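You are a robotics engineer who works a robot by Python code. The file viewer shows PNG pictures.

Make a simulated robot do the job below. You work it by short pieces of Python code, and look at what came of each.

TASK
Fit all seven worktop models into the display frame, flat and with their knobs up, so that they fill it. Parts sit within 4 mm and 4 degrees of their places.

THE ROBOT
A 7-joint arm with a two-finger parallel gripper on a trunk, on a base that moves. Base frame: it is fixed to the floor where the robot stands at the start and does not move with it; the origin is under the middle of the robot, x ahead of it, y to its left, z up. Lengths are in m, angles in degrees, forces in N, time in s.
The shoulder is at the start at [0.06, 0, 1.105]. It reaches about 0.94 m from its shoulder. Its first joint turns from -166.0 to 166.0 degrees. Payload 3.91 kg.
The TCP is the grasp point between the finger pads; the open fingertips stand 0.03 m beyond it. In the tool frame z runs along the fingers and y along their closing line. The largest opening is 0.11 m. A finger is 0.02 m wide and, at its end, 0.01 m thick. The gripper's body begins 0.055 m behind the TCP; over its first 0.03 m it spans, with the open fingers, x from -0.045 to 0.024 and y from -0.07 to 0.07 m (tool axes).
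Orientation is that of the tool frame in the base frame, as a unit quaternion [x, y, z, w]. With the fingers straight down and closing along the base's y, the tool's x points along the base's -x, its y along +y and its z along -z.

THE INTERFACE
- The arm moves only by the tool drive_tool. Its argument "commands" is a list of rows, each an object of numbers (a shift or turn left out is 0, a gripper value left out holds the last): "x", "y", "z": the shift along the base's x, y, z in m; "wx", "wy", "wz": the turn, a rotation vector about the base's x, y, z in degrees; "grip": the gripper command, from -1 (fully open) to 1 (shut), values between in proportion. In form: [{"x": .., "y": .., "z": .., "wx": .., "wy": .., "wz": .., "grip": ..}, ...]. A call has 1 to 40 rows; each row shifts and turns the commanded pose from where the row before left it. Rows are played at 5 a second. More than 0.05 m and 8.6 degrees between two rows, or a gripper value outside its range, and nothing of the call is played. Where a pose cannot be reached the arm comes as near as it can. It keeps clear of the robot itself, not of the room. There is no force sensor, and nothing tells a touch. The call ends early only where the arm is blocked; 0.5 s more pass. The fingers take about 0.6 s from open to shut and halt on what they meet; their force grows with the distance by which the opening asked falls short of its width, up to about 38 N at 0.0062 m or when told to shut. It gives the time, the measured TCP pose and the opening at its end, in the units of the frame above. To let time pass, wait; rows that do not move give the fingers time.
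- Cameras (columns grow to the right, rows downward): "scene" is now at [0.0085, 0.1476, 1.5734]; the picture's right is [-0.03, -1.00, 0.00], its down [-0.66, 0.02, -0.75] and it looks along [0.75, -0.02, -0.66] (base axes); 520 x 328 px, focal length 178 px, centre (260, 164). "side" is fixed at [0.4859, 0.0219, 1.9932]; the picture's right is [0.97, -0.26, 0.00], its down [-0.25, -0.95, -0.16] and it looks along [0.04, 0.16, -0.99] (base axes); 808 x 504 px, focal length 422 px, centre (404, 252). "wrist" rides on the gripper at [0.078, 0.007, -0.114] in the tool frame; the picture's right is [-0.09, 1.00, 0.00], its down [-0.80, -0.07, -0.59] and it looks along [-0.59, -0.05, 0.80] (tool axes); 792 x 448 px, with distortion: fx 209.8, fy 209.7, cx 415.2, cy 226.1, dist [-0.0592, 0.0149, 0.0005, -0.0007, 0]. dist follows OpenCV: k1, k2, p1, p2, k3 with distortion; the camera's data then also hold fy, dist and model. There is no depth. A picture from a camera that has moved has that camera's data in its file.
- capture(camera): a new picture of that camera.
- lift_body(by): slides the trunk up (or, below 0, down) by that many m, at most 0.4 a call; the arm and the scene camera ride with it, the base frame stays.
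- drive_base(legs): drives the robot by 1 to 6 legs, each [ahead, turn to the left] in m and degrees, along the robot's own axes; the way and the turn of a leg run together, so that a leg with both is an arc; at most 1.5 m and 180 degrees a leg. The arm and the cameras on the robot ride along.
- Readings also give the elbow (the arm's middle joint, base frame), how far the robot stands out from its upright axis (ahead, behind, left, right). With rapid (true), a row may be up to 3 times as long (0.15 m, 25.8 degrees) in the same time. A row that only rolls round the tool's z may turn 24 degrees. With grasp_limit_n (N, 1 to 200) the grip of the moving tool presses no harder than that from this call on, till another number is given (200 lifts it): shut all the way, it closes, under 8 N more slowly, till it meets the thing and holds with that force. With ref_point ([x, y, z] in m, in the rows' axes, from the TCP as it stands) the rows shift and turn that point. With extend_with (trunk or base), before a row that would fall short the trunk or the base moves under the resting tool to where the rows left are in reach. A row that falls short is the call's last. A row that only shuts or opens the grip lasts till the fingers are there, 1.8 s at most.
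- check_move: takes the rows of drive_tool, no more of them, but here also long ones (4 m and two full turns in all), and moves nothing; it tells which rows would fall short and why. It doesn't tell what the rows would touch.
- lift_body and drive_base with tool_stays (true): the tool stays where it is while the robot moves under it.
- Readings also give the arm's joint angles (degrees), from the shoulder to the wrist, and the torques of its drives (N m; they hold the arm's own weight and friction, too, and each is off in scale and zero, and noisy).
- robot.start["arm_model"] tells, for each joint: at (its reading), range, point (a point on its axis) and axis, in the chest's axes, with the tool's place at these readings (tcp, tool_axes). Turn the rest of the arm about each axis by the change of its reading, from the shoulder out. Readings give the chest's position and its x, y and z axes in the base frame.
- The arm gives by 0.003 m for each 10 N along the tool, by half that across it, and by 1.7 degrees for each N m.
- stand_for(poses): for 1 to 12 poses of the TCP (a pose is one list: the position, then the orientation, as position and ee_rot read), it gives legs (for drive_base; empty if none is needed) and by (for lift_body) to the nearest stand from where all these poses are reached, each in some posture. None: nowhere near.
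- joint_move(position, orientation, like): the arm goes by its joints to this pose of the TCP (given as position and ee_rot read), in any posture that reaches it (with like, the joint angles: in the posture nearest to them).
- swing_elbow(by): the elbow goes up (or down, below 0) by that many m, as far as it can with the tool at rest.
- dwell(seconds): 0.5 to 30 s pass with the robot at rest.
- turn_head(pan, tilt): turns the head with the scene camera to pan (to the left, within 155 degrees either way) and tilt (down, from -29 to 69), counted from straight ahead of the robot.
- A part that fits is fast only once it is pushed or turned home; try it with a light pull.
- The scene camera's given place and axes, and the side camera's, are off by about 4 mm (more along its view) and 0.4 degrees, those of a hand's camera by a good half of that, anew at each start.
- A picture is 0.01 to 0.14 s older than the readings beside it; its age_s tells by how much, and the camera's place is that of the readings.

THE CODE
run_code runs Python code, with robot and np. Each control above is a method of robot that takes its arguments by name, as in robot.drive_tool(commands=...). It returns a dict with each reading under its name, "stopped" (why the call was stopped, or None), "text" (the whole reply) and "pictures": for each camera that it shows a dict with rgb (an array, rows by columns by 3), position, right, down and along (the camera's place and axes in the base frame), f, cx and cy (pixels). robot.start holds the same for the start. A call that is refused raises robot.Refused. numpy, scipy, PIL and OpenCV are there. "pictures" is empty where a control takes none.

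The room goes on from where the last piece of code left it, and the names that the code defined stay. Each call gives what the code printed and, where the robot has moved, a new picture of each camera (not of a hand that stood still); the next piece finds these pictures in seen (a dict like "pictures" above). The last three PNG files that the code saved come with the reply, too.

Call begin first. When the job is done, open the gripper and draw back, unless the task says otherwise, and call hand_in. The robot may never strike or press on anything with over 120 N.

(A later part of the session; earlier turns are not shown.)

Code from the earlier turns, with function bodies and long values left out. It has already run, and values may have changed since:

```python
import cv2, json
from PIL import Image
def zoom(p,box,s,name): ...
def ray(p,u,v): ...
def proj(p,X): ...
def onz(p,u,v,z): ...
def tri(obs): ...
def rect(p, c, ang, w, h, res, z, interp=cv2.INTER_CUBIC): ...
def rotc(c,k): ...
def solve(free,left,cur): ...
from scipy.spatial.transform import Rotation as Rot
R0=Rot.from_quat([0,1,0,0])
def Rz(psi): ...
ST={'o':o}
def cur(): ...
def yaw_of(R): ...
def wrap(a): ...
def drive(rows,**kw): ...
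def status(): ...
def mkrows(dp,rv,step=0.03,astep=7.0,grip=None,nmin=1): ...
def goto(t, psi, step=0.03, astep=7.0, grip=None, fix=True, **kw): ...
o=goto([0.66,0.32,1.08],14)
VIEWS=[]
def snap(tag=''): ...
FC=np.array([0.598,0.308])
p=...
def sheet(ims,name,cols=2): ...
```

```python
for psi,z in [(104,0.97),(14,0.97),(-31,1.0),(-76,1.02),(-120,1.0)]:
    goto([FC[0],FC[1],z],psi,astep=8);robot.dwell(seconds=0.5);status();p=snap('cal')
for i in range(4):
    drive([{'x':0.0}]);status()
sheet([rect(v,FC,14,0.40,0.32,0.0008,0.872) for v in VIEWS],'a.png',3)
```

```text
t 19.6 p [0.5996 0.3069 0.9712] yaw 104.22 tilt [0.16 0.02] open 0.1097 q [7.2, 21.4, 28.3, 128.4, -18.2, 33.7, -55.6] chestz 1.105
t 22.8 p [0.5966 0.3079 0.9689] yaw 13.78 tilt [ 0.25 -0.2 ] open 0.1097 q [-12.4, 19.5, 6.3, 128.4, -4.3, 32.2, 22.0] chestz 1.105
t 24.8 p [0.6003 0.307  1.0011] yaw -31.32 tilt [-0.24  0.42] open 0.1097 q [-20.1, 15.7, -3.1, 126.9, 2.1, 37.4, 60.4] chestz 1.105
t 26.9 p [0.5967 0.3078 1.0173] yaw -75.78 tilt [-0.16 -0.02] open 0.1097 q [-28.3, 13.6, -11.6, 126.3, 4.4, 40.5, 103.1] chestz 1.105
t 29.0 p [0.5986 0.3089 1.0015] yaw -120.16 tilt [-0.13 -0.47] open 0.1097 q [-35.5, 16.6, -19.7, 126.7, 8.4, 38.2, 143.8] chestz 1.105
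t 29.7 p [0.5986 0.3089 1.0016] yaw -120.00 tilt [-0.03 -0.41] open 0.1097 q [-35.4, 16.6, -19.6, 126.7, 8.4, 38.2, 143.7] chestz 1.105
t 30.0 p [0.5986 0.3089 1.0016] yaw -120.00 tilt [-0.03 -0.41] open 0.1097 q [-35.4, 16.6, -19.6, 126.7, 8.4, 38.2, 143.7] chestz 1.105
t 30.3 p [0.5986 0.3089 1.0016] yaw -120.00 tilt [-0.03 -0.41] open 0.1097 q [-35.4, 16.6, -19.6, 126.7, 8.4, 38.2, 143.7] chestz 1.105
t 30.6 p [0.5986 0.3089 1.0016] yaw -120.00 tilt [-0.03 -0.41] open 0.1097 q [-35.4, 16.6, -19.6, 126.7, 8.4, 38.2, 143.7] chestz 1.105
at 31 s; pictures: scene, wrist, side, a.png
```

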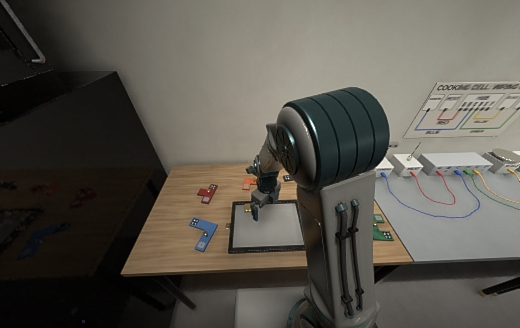

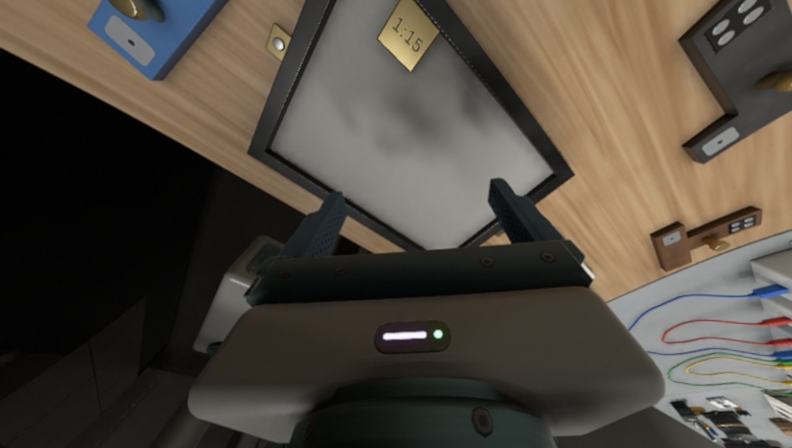

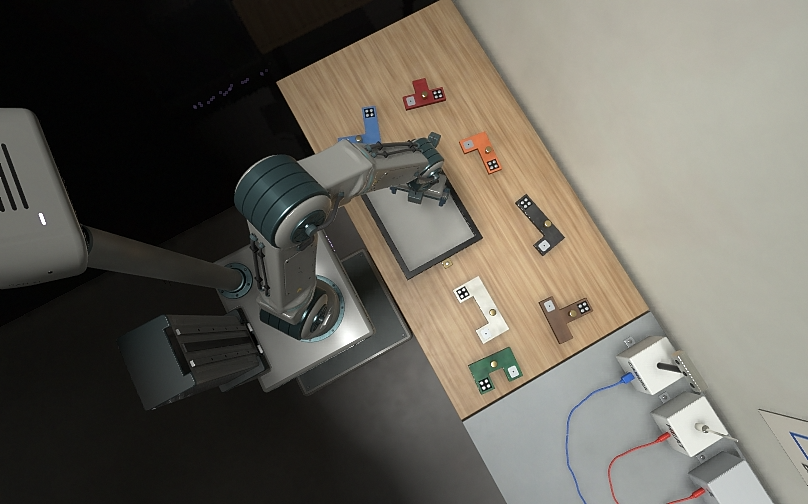

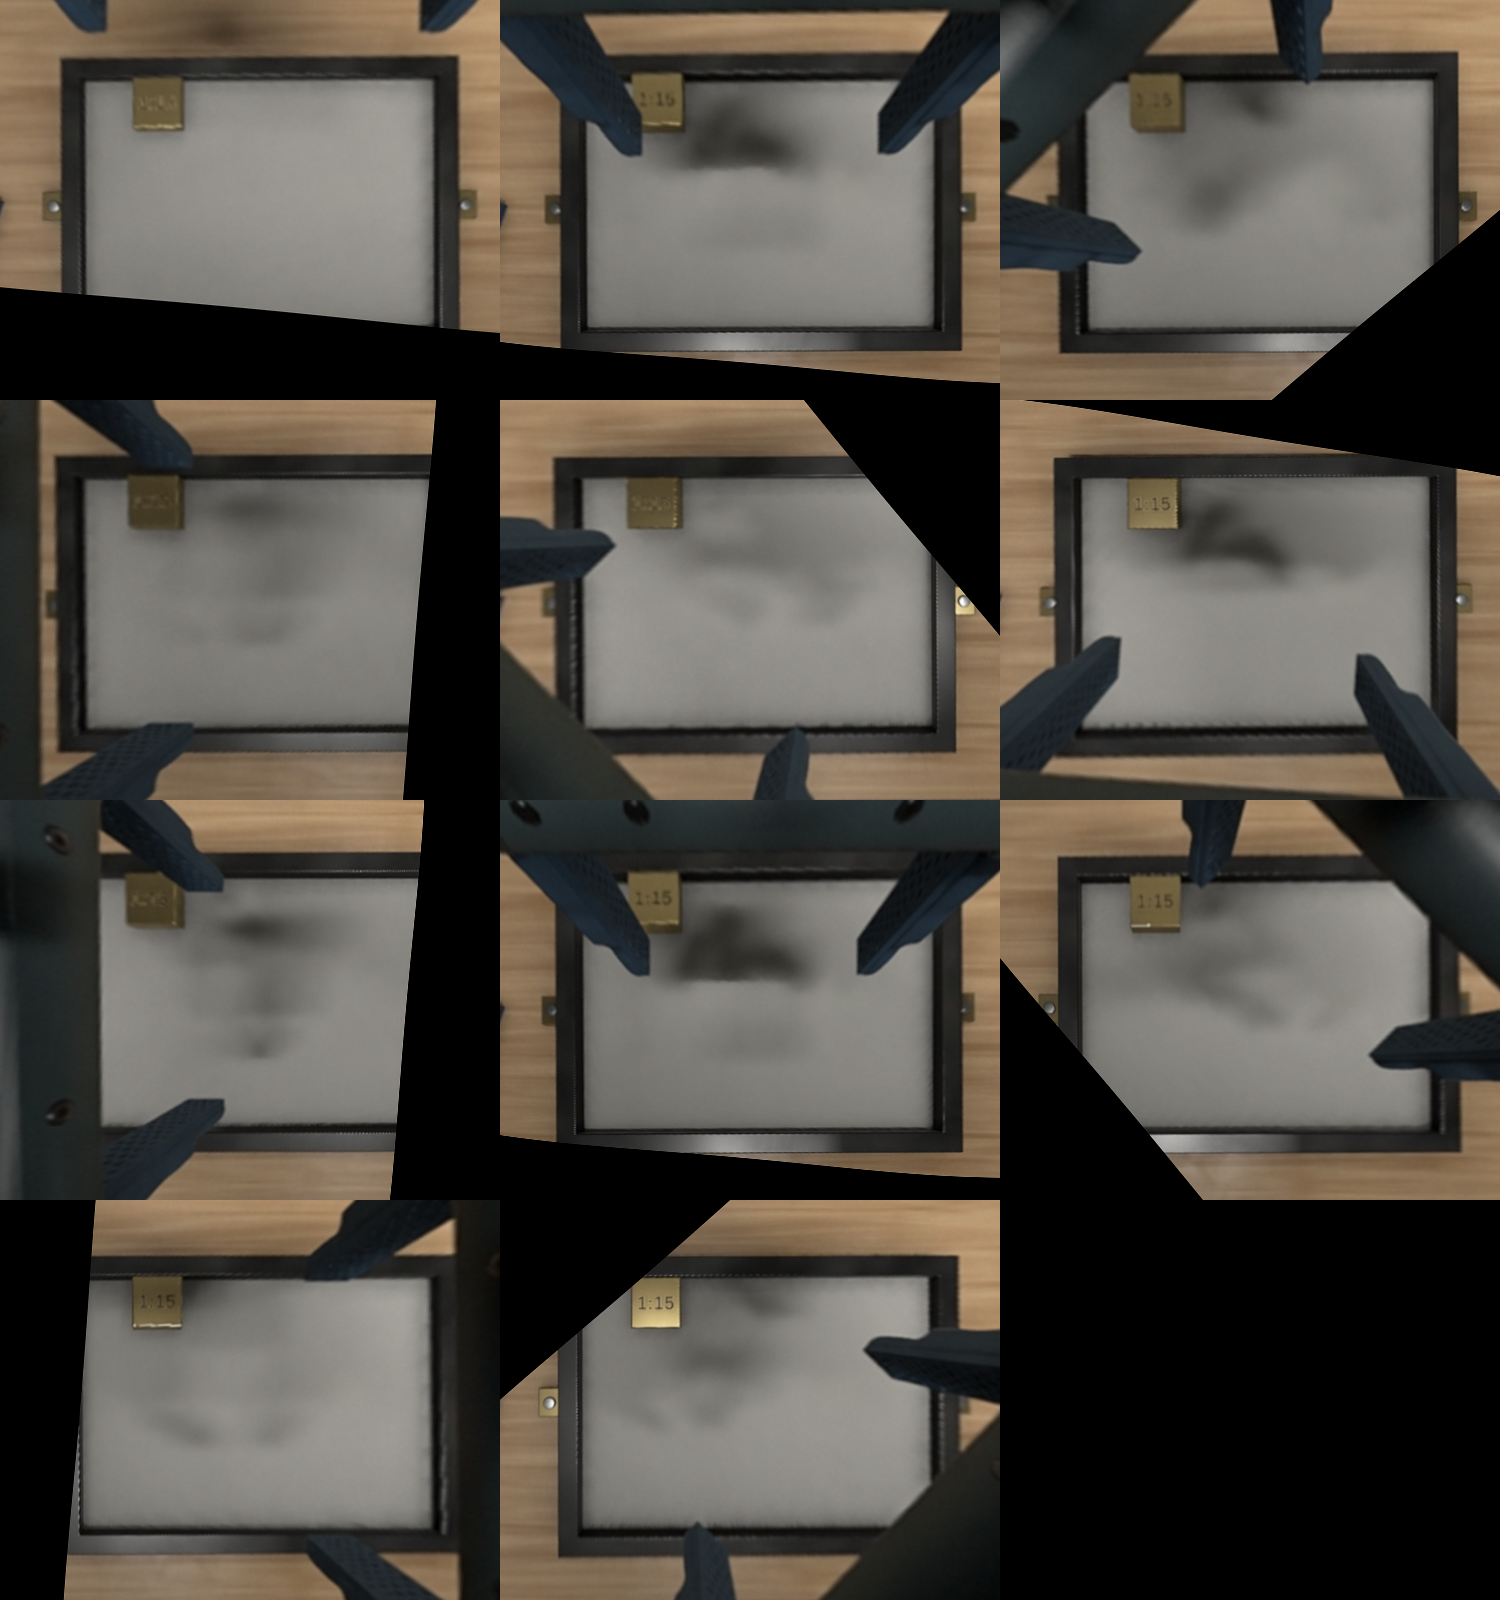

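```python
from scipy.optimize import least_squares
from scipy.ndimage import map_coordinates, gaussian_filter1d
def camR(p):
    M=np.stack([p['right'],p['down'],p['along']],1);U,_,Vt=np.linalg.svd(M);return U@Vt
Ts=[];Rs=[]
for v in VIEWS:
    Ts.append(v['R'].inv().apply(v['position']-v['tcp']));Rs.append((v['R'].inv()*Rot.from_matrix(camR(v))))
print(np.round(np.array(Ts)*1000,2))
RC=Rot.concatenate(Rs).mean();TC=np.mean(Ts,0)
print(np.round([ (r*RC.inv()).as_rotvec(degrees=True) for r in Rs],3))
# gripper mask (open)
MASK_BODY=np.zeros((448,792),np.uint8)
cv2.fillPoly(MASK_BODY,[np.array([(180,448),(180,385),(238,298),(258,254),(420,244),(575,234),(598,280),(675,380),(675,448)])],1)
MASK_OPEN=MASK_BODY.copy()
cv2.fillPoly(MASK_OPEN,[np.array([(272,260),(300,212),(326,186),(346,186),(353,210),(334,260)])],1)
cv2.fillPoly(MASK_OPEN,[np.array([(506,248),(483,205),(486,173),(506,173),(540,198),(572,244)])],1)
im=VIEWS[3]['rgb'].copy();im[MASK_OPEN>0]//=2;im[...,0][MASK_OPEN>0]+=100
zoom(im,(150,120,700,330),3,'a.png')
zoom(VIEWS[5],(220,0,620,260),4,'b.png')
```

```text
[[  77.98    7.1  -112.98]
 [  77.97    5.12 -113.13]
 [  78.36    6.8  -114.15]
 [  77.08    6.36 -113.31]
 [  75.59    6.77 -113.5 ]
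 [  77.21    7.06 -114.31]
 [  76.75    7.57 -112.89]
 [  77.9     7.26 -115.71]
 [  79.03    6.61 -112.49]
 [  77.68    6.35 -115.69]
 [  77.45    6.76 -114.02]]
[[ 0.031 -0.077  0.019]
 [ 0.046  0.067  0.142]
 [ 0.08  -0.043 -0.035]
 [-0.011 -0.018  0.189]
 [-0.146 -0.136  0.059]
 [ 0.102  0.065  0.173]
 [ 0.011 -0.076  0.19 ]
 [-0.066  0.098 -0.191]
 [ 0.04   0.007 -0.255]
 [-0.068  0.065 -0.194]
 [-0.02   0.048 -0.096]]
at 31 s; pictures: a.png, b.png
```

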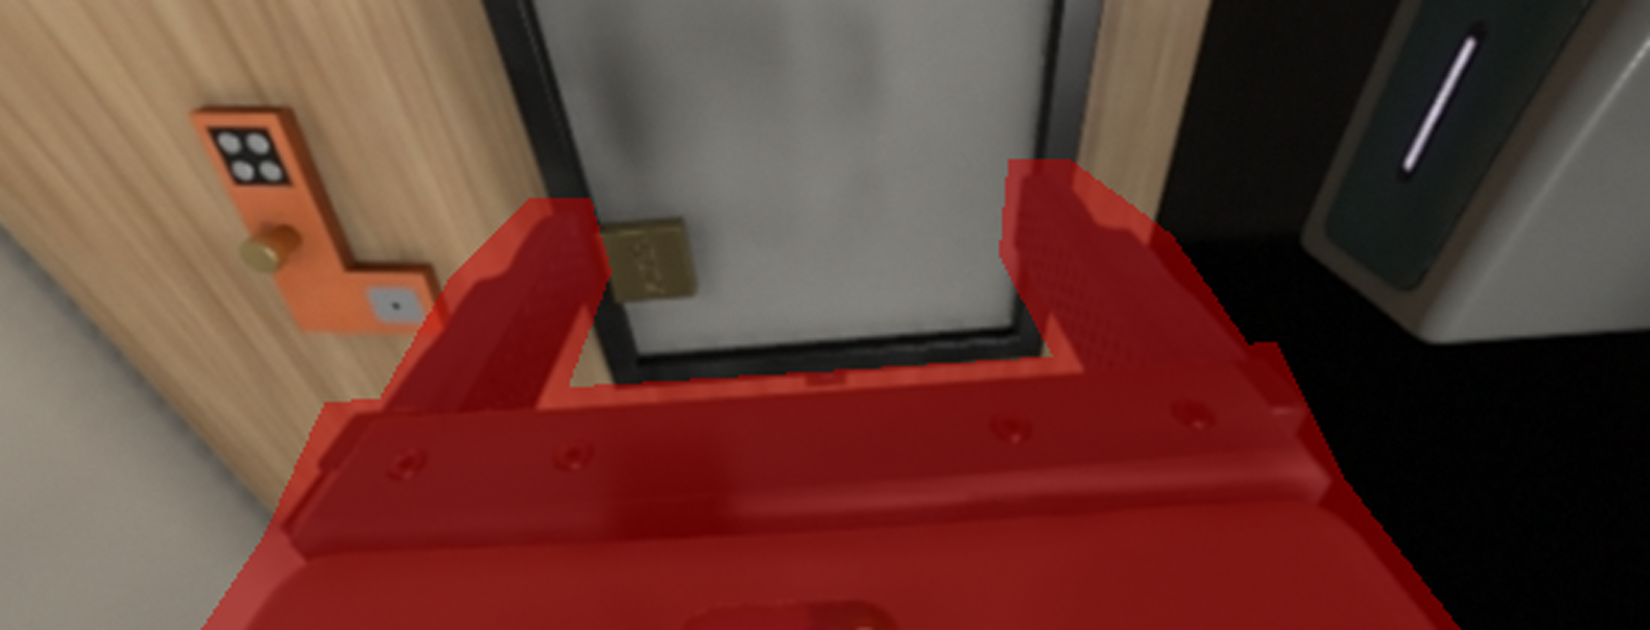

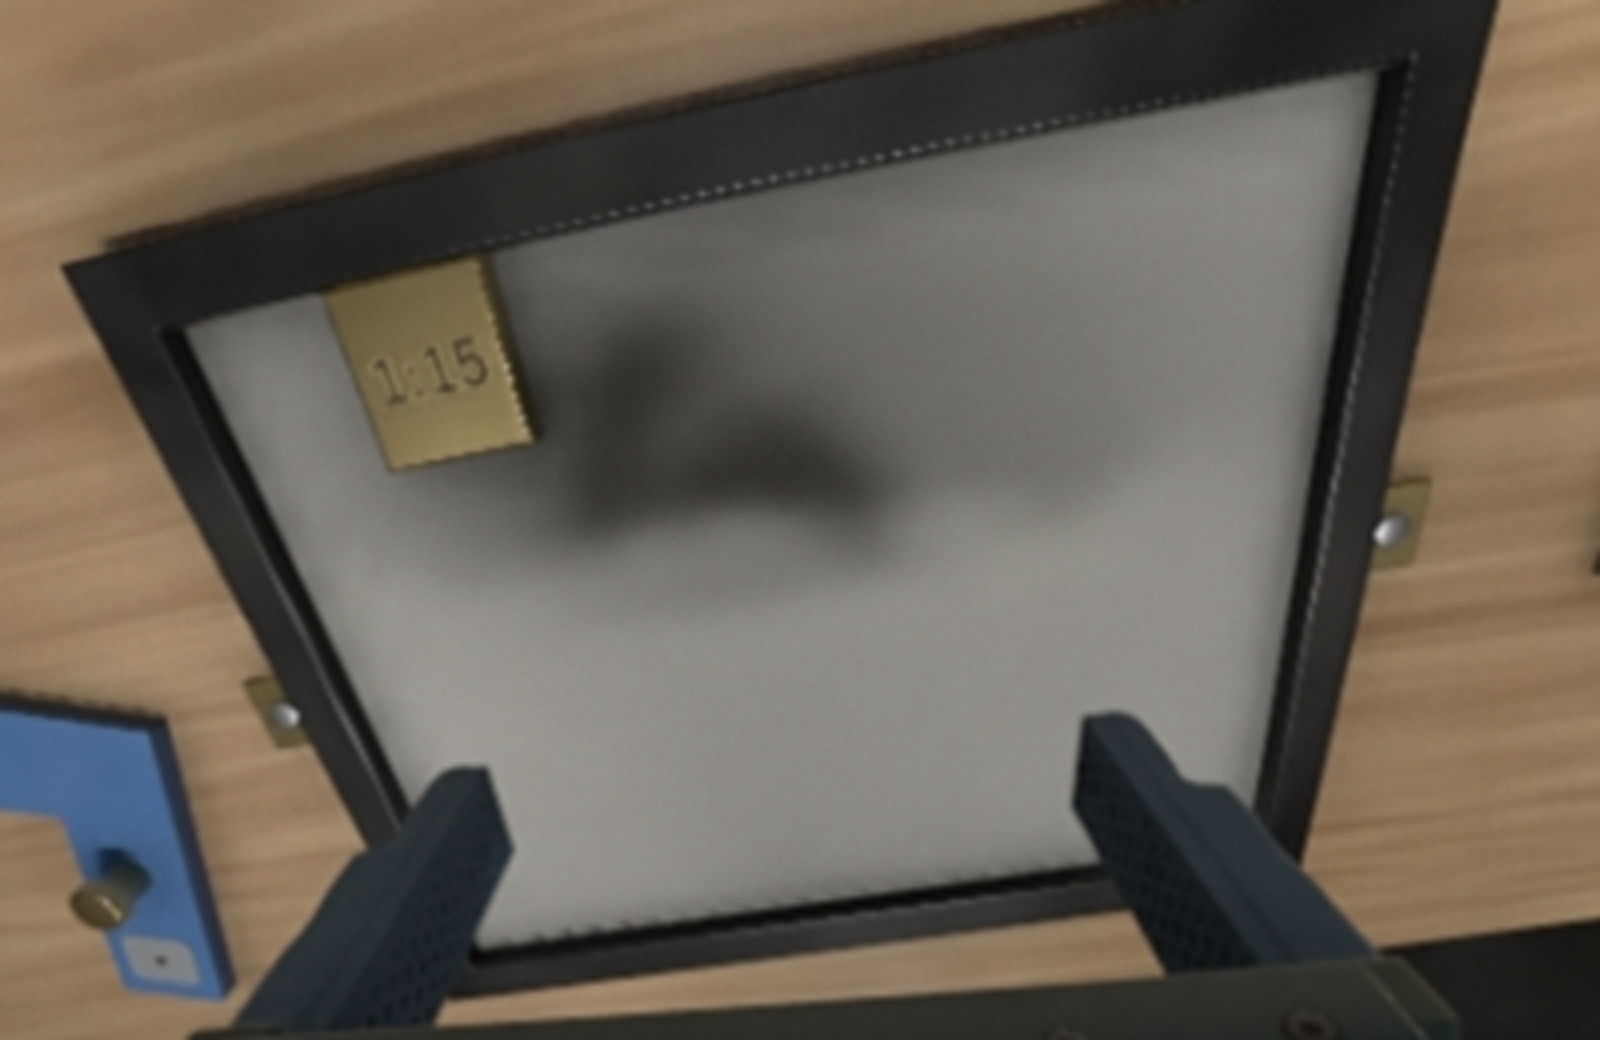

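```python
def mkcam(v,he=np.zeros(6),dv=np.zeros(6)):
    M=camR(v);pos=v['position']+M@(he[:3]*1e-3);M=M@Rot.from_rotvec(he[3:],degrees=True).as_matrix()
    pos=pos+dv[:3]*1e-3;M=Rot.from_rotvec(dv[3:],degrees=True).as_matrix()@M
    c=dict(v);c.update(position=pos,right=M[:,0],down=M[:,1],along=M[:,2]);return c
def R2(a):
    a=np.radians(a);return np.array([[np.cos(a),-np.sin(a)],[np.sin(a),np.cos(a)]])
# frame-local axes: X = away from robot (up in plan), Y = left
def f2w(g,xy,z):
    xy=np.asarray(xy,float);w=xy@R2(g[2]).T+g[:2]*1e-3
    return np.concatenate([w,np.broadcast_to(z,w.shape[:-1])[...,None]],-1)
def gray(v):
    if 'g' not in v: v['g']=v['rgb'].astype(float).mean(2)
    return v['g']
def edge_search(img,uv,n,rng,pol,mask,minG=6):
    s=np.arange(-rng-2,rng+2.01,0.25)
    pts=uv[:,None,:]+s[None,:,None]*n[:,None,:]
    t=np.stack([-n[:,1],n[:,0]],1)
    prof=sum(map_coordinates(img,[pts[...,1]+k*t[:,None,1],pts[...,0]+k*t[:,None,0]],order=1,mode='nearest') for k in (-1,0,1))/3
    gr=gaussian_filter1d(prof,2.0,axis=1,order=1)*4
    gr=np.abs(gr) if pol==0 else gr*pol
    gg=gr[:,8:-8];i=gg.argmax(1)+8;ar=np.arange(len(i))
    a,b,c=gr[ar,i-1],gr[ar,i],gr[ar,i+1];den=a-2*b+c
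    off=np.where(den<0,0.5*(a-c)/np.where(den<0,den,-1),0)
    d=s[i]+0.25*off
    ok=(b>minG)&(i>8)&(i<len(s)-9)
    H,W=img.shape
    for e in (pts[:,0],pts[:,-1],uv):
        ok&=(e[:,0]>2)&(e[:,0]<W-3)&(e[:,1]>2)&(e[:,1]<H-3)
        ok&=mask[np.clip(e[:,1].round().astype(int),0,H-1),np.clip(e[:,0].round().astype(int),0,W-1)]==0
    return d,ok,b
# g: x,y (mm),theta, a,b (inner half), A,B (outer half), zt, zf, ztab (mm)
def frame_pts(g,spec):
    side,kind,t,lev=spec.T
    N=np.array([[1,0],[0,1],[-1,0],[0,-1]])[side.astype(int)];T=np.stack([-N[:,1],N[:,0]],1)
    h=np.where(kind==0,np.where(side%2==0,g[3],g[4]),np.where(side%2==0,g[5],g[6]))*1e-3
    z=g[7:10][lev.astype(int)]*1e-3
    return f2w(g,N*h[:,None]+T*t[:,None],z),f2w(g,N*h[:,None]+T*(t[:,None]+0.002),z),f2w(g,N*(h[:,None]+0.002)+T*t[:,None],z)
def frame_obs(c,g,rng,mask,kinds=(0,1)):
    cl=R2(g[2]).T@(c['position'][:2]-g[:2]*1e-3);sp=[]
    for side in range(4):
        N=np.array([[1,0],[0,1],[-1,0],[0,-1]])[side]
        for kind in kinds:
            h=g[3+2*kind+side%2]*1e-3;l=g[3+2*kind+1-side%2]*1e-3-0.008
            inside=cl@N<h
            lev=(1 if inside else 0) if kind==0 else (0 if inside else 2)
            if kind==1 and not inside: continue
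            for t in np.arange(-l,l,0.004):
                if kind==0 and side==0 and 0.05<t<0.11: continue
                if kind==1 and side%2==1 and abs(t)<0.022: continue
                sp.append((side,kind,t,lev))
    sp=np.array(sp);X,Xt,Xn=frame_pts(g,sp);uv=proj(c,X);t=proj(c,Xt)-uv;t/=np.linalg.norm(t,axis=1,keepdims=True)
    n=np.stack([-t[:,1],t[:,0]],1);n*=np.sign(((proj(c,Xn)-uv)*n).sum(1))[:,None]
    n*=np.where(sp[:,1]==0,-1,1)[:,None]   # n points from dark to light
    d,ok,b=edge_search(gray(c),uv,n,rng,1,mask,10)
    ok&=((X-c['position'])@c['along']>0.03)
    return sp[ok],(uv+d[:,None]*n)[ok],n[ok]
G=np.array([597,310,14,101,141,117,157,870,860,858.]);HE=np.zeros(6);CAL=VIEWS[:11];DV=np.zeros((len(CAL),6))
def ba(rng,sp_=0.5,sr=0.1,free=True):
    global G,HE,DV
    obs=[frame_obs(mkcam(v,HE,DV[i]),G,rng,MASK_OPEN) for i,v in enumerate(CAL)]
    def res(x,raw=False):
        g=x[:10];he=x[10:16];dv=x[16:].reshape(-1,6) if free else DV*0;r=[]
        for i,v in enumerate(CAL):
            sp,uv,n=obs[i];r.append(((proj(mkcam(v,he,dv[i]),frame_pts(g,sp)[0])-uv)*n).sum(1))
        if raw:return r
        r=np.concatenate(r);r=np.sign(r)*np.sqrt(2*0.09*(np.sqrt(1+r*r/0.09)-1))/0.6
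        return np.concatenate([r,he[:3]/2.5,he[3:]/0.3,(dv[:,:3]/sp_).ravel(),(dv[:,3:]/sr).ravel(),[(g[9]-g[8]+2)/5]])
    x0=np.concatenate([G,HE,DV.ravel() if free else []]);s=least_squares(res,x0,method='lm')
    G=s.x[:10];HE=s.x[10:16];DV=s.x[16:].reshape(-1,6) if free else DV*0
    r=res(s.x,True);print('G',np.round(G,2),'HE',np.round(HE,2));print(' n',[len(a) for a in r],'med',[round(float(np.median(np.abs(a))),2) for a in r])
    return s
ba(8,free=False);ba(4,free=False);ba(2,free=False);s=ba(2);print(np.round(DV,2));print(np.round(np.sqrt(np.diag(np.linalg.inv(s.jac.T@s.jac)))[:16],2))
```

```text
G [595.42 308.87  13.82  97.41 130.64 115.65 148.06 888.58 883.89 881.89] HE [-0.03  8.45 -5.2   0.43 -0.09  0.53]
 n [223, 292, 204, 174, 241, 251, 148, 148, 232, 169, 255] med [0.38, 0.74, 0.61, 0.75, 0.76, 0.97, 0.36, 0.2, 0.78, 0.65, 0.75]
G [595.12 309.33  14.    97.8  130.45 116.23 148.14 888.43 883.45 881.45] HE [-0.65  7.48 -6.4   0.15  0.07  0.49]
 n [201, 280, 200, 220, 235, 252, 139, 189, 223, 174, 230] med [0.22, 0.85, 0.52, 0.54, 0.74, 0.71, 0.5, 0.52, 0.55, 0.39, 0.57]
G [595.11 309.28  14.02  97.88 130.5  116.47 148.3  887.75 883.15 881.15] HE [-0.7   7.08 -6.29  0.1   0.09  0.48]
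 n [209, 278, 205, 221, 218, 258, 115, 206, 224, 173, 237] med [0.23, 0.99, 0.52, 0.49, 0.69, 0.77, 0.4, 0.44, 0.5, 0.31, 0.6]
G [595.7  309.58  14.29  97.49 129.8  115.89 147.42 880.44 875.4  873.4 ] HE [-0.23  1.12  0.47 -0.14  0.15  0.16]
 n [209, 276, 207, 221, 219, 261, 116, 200, 222, 173, 237] med [0.22, 0.21, 0.2, 0.29, 0.23, 0.21, 0.2, 0.33, 0.29, 0.2, 0.25]
[[-0.21  0.04  0.13  0.07 -0.   -0.01]
 [-0.75  0.51  0.41  0.14 -0.11  0.05]
 [ 0.09  0.53  0.25  0.08 -0.15  0.02]
 [ 0.53  0.33  0.52 -0.01 -0.15 -0.04]
 [ 0.64 -0.63 -0.5   0.05 -0.17 -0.16]
 [-0.85 -0.27 -0.95  0.03 -0.21 -0.03]
 [ 0.13  0.03  0.76 -0.   -0.09  0.11]
 [ 0.13 -0.14 -0.93  0.05 -0.19  0.08]
 [-0.06 -0.67  0.58  0.03 -0.19 -0.07]
 [ 0.22 -0.01 -0.32  0.1  -0.05  0.03]
 [ 0.13  0.27  0.02  0.09 -0.15  0.03]]
[0.21 0.23 0.28 0.5  0.67 0.6  0.76 2.79 2.8  5.73 0.48 1.53 2.03 0.06
 0.17 0.22]
at 31 s; pictures: none, as the robot has not moved
```

```python
def draw(c,polys=(),pts=(),s=3,box=(0,0,792,270)):
    x0,y0,x1,y1=box
    im=cv2.resize(c['rgb'][y0:y1,x0:x1],None,fx=s,fy=s,interpolation=cv2.INTER_CUBIC).copy()
    f=lambda uv:((np.asarray(uv)-[x0,y0]+0.5)*s-0.5)
    for P,col in polys:
        P=np.asarray(P);Q=np.concatenate([np.linspace(P[i],P[(i+1)%len(P)],20) for i in range(len(P))])
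        cv2.polylines(im,[(f(proj(c,Q))*16).round().astype(np.int32)],True,col,1,cv2.LINE_AA,4)
    for uv,col in pts:
        for q in f(uv): cv2.circle(im,tuple((q*16).round().astype(int).tolist()),24,col,-1,cv2.LINE_AA,4)
    return im
def frame_polys(g):
    sq=np.array([[1,1],[1,-1],[-1,-1],[-1,1]])*1e-3
    return [(f2w(g,sq*g[3:5],g[8]*1e-3),(0,255,0)),(f2w(g,sq*g[3:5],g[7]*1e-3),(0,255,255)),(f2w(g,sq*g[5:7],g[7]*1e-3),(255,255,0))]
ims=[]
for i in (1,5,3,10):
    c=mkcam(CAL[i],HE,DV[i]);ims.append(draw(c,frame_polys(G),[(frame_obs(c,G,2,MASK_OPEN)[1],(255,0,0))],2,(200,0,620,270)))
sheet(ims,'a.png')
```

```text
at 31 s; pictures: a.png
```

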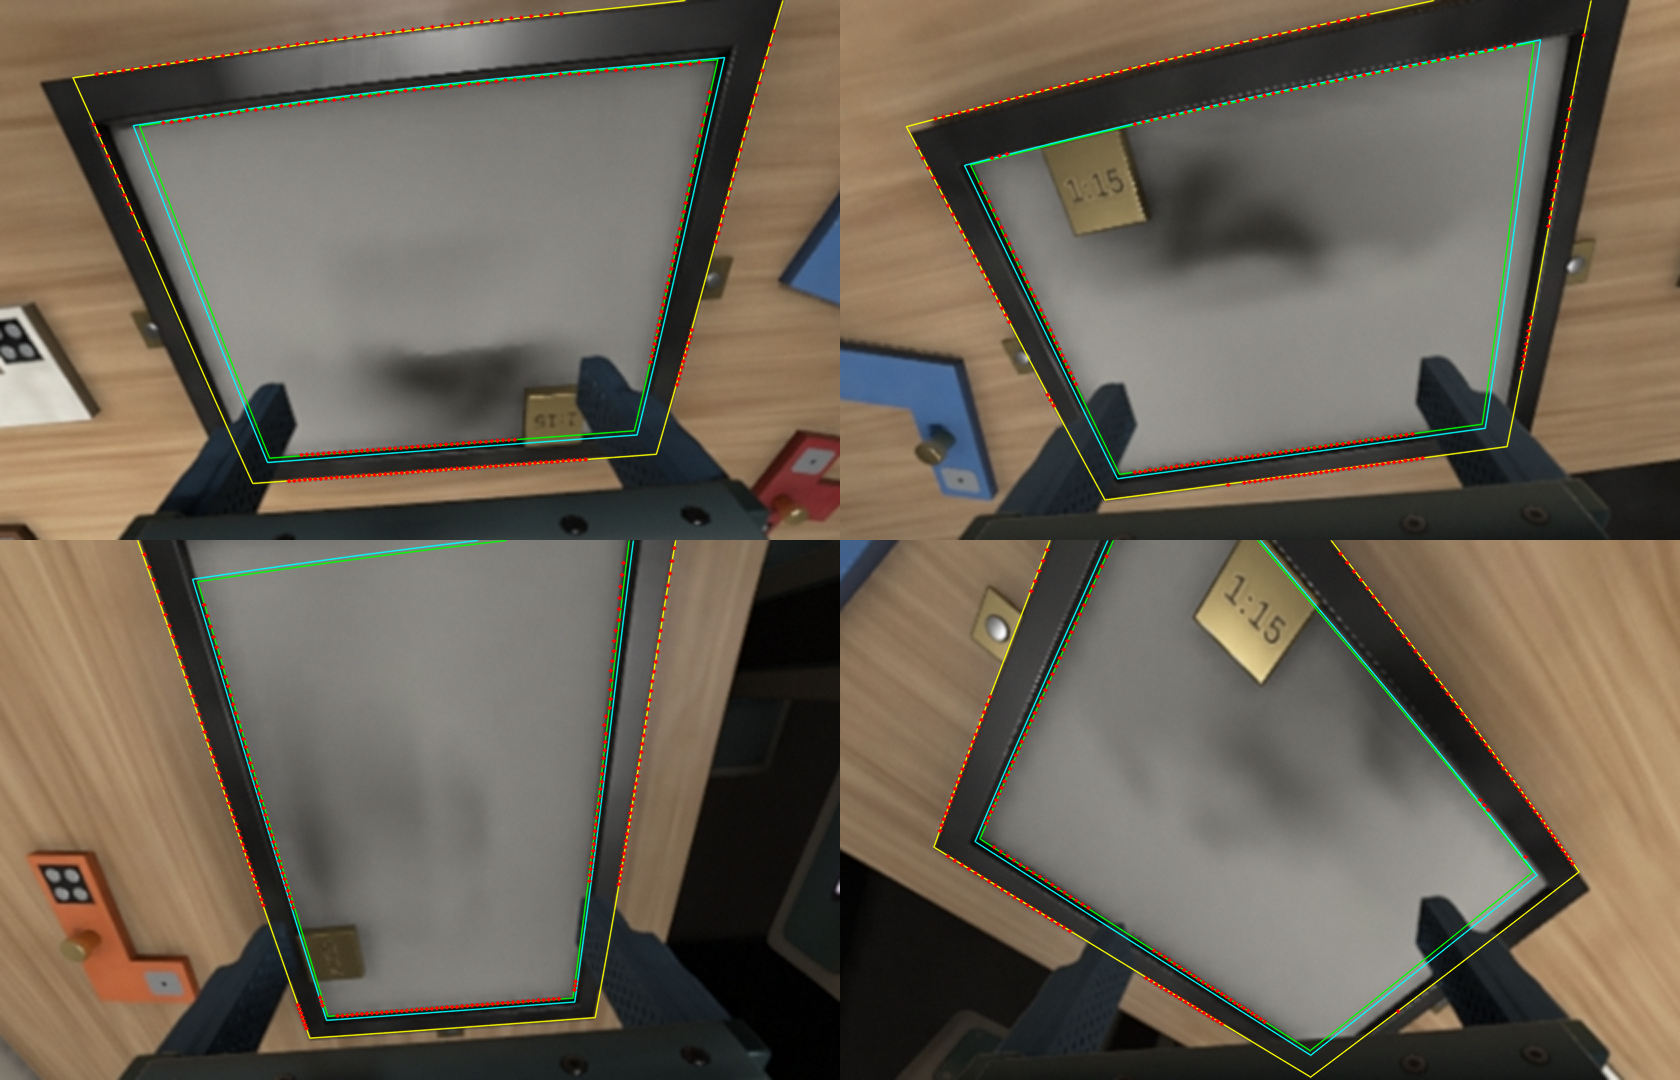

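```python
G=np.array([597.3,300.6,14.2,101,141,118,159,876,864,862.]);HE=np.zeros(6);DV=np.zeros((len(CAL),6))
ba(5,free=False);ba(3,free=False);ba(2,free=False);ba(2);s=ba(1.5);print(np.round(DV,2));print(np.round(np.sqrt(np.diag(np.linalg.inv(s.jac.T@s.jac)))[:16],2))
ims=[]
for i in (1,5,3,10):
    c=mkcam(CAL[i],HE,DV[i]);ims.append(draw(c,frame_polys(G),[(frame_obs(c,G,2,MASK_OPEN)[1],(255,0,0))],2,(200,0,620,270)))
sheet(ims,'a.png')
```

```text
G [596.97 301.87  14.08  98.11 138.49 116.3  156.1  889.5  883.71 881.71] HE [-1.01  8.01 -7.49  0.14  0.19  0.44]
 n [273, 345, 265, 227, 282, 303, 145, 275, 255, 187, 267] med [0.21, 0.72, 0.48, 0.46, 0.8, 0.45, 0.51, 0.48, 0.55, 0.33, 0.45]
G [596.95 301.87  14.08  98.04 138.42 116.19 155.96 889.74 883.86 881.86] HE [-1.02  8.1  -7.45  0.16  0.19  0.45]
 n [277, 343, 263, 227, 282, 314, 143, 276, 253, 186, 265] med [0.21, 0.69, 0.48, 0.49, 0.75, 0.46, 0.56, 0.5, 0.55, 0.34, 0.41]
G [596.92 301.86  14.1   98.08 138.32 116.28 155.99 889.35 883.8  881.8 ] HE [-1.2   7.61 -7.37  0.08  0.23  0.44]
 n [281, 337, 266, 227, 259, 308, 115, 269, 247, 183, 266] med [0.19, 0.73, 0.53, 0.47, 0.64, 0.45, 0.45, 0.51, 0.49, 0.26, 0.42]
G [597.47 302.2   14.25  97.91 137.92 116.17 155.54 879.86 874.33 872.33] HE [-0.52  1.21  0.49 -0.07  0.2   0.2 ]
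 n [281, 336, 266, 227, 258, 307, 118, 270, 246, 182, 266] med [0.23, 0.2, 0.18, 0.29, 0.2, 0.22, 0.23, 0.42, 0.33, 0.22, 0.24]
G [597.35 302.2   14.27  97.78 137.78 116.15 155.49 879.98 874.67 872.67] HE [-0.05  1.07  0.37 -0.11  0.13  0.16]
 n [282, 345, 264, 223, 254, 318, 118, 274, 224, 180, 222] med [0.23, 0.22, 0.16, 0.29, 0.21, 0.26, 0.24, 0.39, 0.18, 0.21, 0.15]
[[ 0.03  0.14 -0.17  0.09  0.01  0.04]
 [-0.93  0.34  0.43  0.16 -0.09  0.08]
 [ 0.1   0.53  0.35  0.07 -0.12  0.  ]
 [ 0.47  0.32  0.46  0.01 -0.13 -0.05]
 [ 0.76 -0.31 -0.29  0.03 -0.13 -0.16]
 [-1.11 -0.45 -0.64  0.03 -0.22 -0.03]
 [ 0.04  0.01  0.7   0.01 -0.07  0.1 ]
 [ 0.04 -0.36 -1.04  0.03 -0.17  0.09]
 [-0.03 -0.5   0.47  0.01 -0.17 -0.12]
 [ 0.13 -0.05 -0.33  0.09 -0.02  0.  ]
 [ 0.5   0.33  0.07  0.09 -0.06  0.04]]
[0.21 0.22 0.28 0.5  0.7  0.59 0.79 2.78 2.79 5.73 0.47 1.53 2.03 0.05
 0.17 0.22]
at 31 s; pictures: a.png
```

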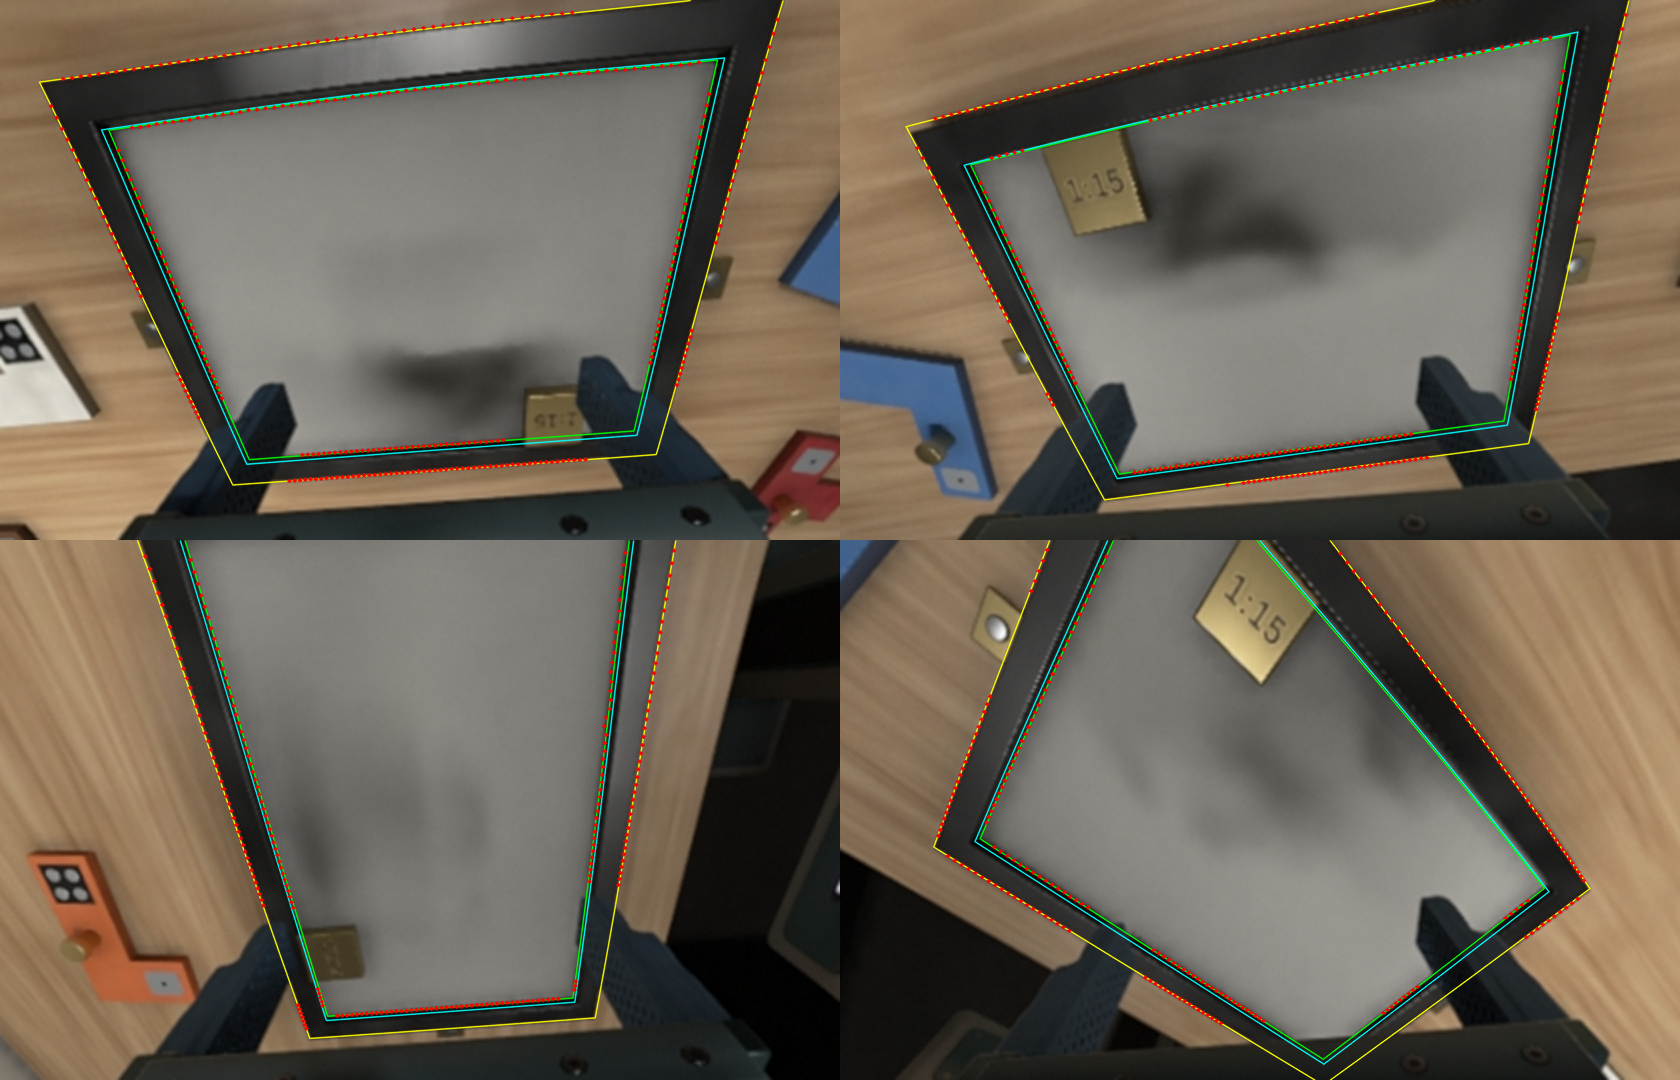

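```python
CMD={'p':np.array([0.5983,0.3084,1.0008]),'psi':-120.0}
LOG=[]
def mv(t=None,psi=None,step=0.03,astep=8.0,grip=None,settle=0,nmin=1,**kw):
    t=CMD['p'].copy() if t is None else np.array(t,float);psi=CMD['psi'] if psi is None else psi
    rows=mkrows(t-CMD['p'],np.array([0,0,psi-CMD['psi']]),step,astep,grip,nmin)+[{'x':0.0}]*settle
    for i in range(0,len(rows),40):
        o=drive(rows[i:i+40],**kw)
        if o['stopped']:
            print(o['text']);raise RuntimeError('stopped')
    CMD['p']=t;CMD['psi']=psi
    p,R=cur();e=(p-t)*1e3;er=(R*Rz(psi).inv()).as_rotvec(degrees=True);LOG.append((t,psi,e,er))
    return e,er
def snap2(tag=''):
    p=snap(tag);p['cmd']=CMD['p'].copy();p['psi']=CMD['psi'];return p
FC=np.array([0.5973,0.3022]);TH=14.27
def fw(X,Y,z): return np.array([*(FC+R2(TH)@np.array([X,Y])),z])
for X,Y,z,psi in [(0.0,0.0,1.12,-76),(0.0,-0.09,0.95,-76),(0.02,0.06,0.95,-76),(0.07,0.07,0.95,14),(0.07,-0.07,0.95,14),(0.0,-0.07,0.95,14),(0.14,0,1.06,14),(0.04,0.0,1.16,14),(0.04,0.12,1.08,14),(0.04,-0.14,1.08,14),(0.0,0.09,0.95,104),(0,-0.05,1.0,104)]:
    t=fw(X,Y,z)
    e,er=mv(t,psi,settle=2);p=snap2('cal')
    ec=(p['position']-t-Rz(psi).apply(TC))*1e3;erc=(Rot.from_matrix(camR(p))*(Rz(psi)*RC).inv()).as_rotvec(degrees=True)
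    print(np.round(e,1),np.round(er,2),np.round(ec,1),np.round(erc,2),ST['o']['joint angles'])
sheet([v['rgb'][:280] for v in VIEWS[11:]],'a.png')
```

```text
[0.1 0.8 0.4] [-0.07 -0.09  0.06] [-0.5  1.7  0.5] [-0.17 -0.05  0.13] [-32.2, 3.8, -15.6, 118.9, 1.0, 57.4, 105.7]
[3.  0.7 0.4] [-0.09  0.07 -0.03] [1.7 0.4 0.9] [-0.18  0.02  0.04] [-17.4, 21.0, -16.0, 132.0, 11.8, 28.2, 81.9]
[0.5 0.7 2.6] [-0.16 -0.02 -0.03] [0.7 1.6 2.1] [-0.26 -0.06 -0.06] [-37.1, 26.2, -15.0, 121.9, 11.7, 33.3, 103.6]
[-0.8 -0.1  2.7] [ 0.01 -0.11 -0.11] [-1.5  0.6  0.9] [ 0.01 -0.15 -0.03] [-17.0, 30.6, 7.4, 112.6, -6.5, 37.0, 28.4]
[ 0.  -0.5 -1.3] [ 0.13 -0.1  -0.11] [-2.3 -1.4 -0.3] [ 0.04 -0.18 -0.15] [0.2, 27.3, 6.7, 119.4, -5.6, 33.4, 10.3]
[-0.9  0.6  2.1] [ 0.01 -0.11 -0.11] [-1.5  0.2  2. ] [-0.02 -0.3  -0.08] [-0.5, 20.1, 6.9, 132.3, -5.3, 27.6, 11.6]
[-2.6  1.4 -0.2] [ 0.01 -0.11 -0.11] [-1.2  1.8 -0.2] [-0.08 -0.19 -0.11] [-4.8, 26.4, 10.5, 97.9, -5.7, 56.2, 17.4]
[-0.6  2.   1.4] [ 0.01 -0.11 -0.11] [-1.3  1.1  1.4] [-0.03 -0.31 -0.15] [-4.6, 6.6, 12.1, 108.1, -1.7, 65.2, 17.3]
[-4.5  0.9  0.3] [-0.1  -0.13 -0.33] [-4.5  0.7  1.7] [ 0.04 -0.19 -0.1 ] [-16.8, 18.2, 16.5, 107.5, -6.4, 55.1, 36.2]
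[-3.3  1.4  0.5] [ 0.26 -0.2  -0.11] [-4.   0.8  0.3] [ 0.14 -0.21 -0.07] [8.8, 9.6, 5.3, 118.6, -0.9, 51.6, -3.2]
[-1.  -0.8  1.5] [-0.13  0.39 -0.19] [-0.8 -1.1  1.8] [-0.2   0.32 -0.07] [-8.6, 27.0, 24.4, 122.9, -19.3, 34.0, -43.3]
[-2.4  3.1 -0.7] [ 0.05  0.25 -0.19] [-1.4  2.2 -1.5] [ 0.09  0.29 -0.15] [14.5, 15.5, 27.2, 129.7, -11.3, 37.2, -69.3]
at 54 s; pictures: scene, wrist, side, a.png
```

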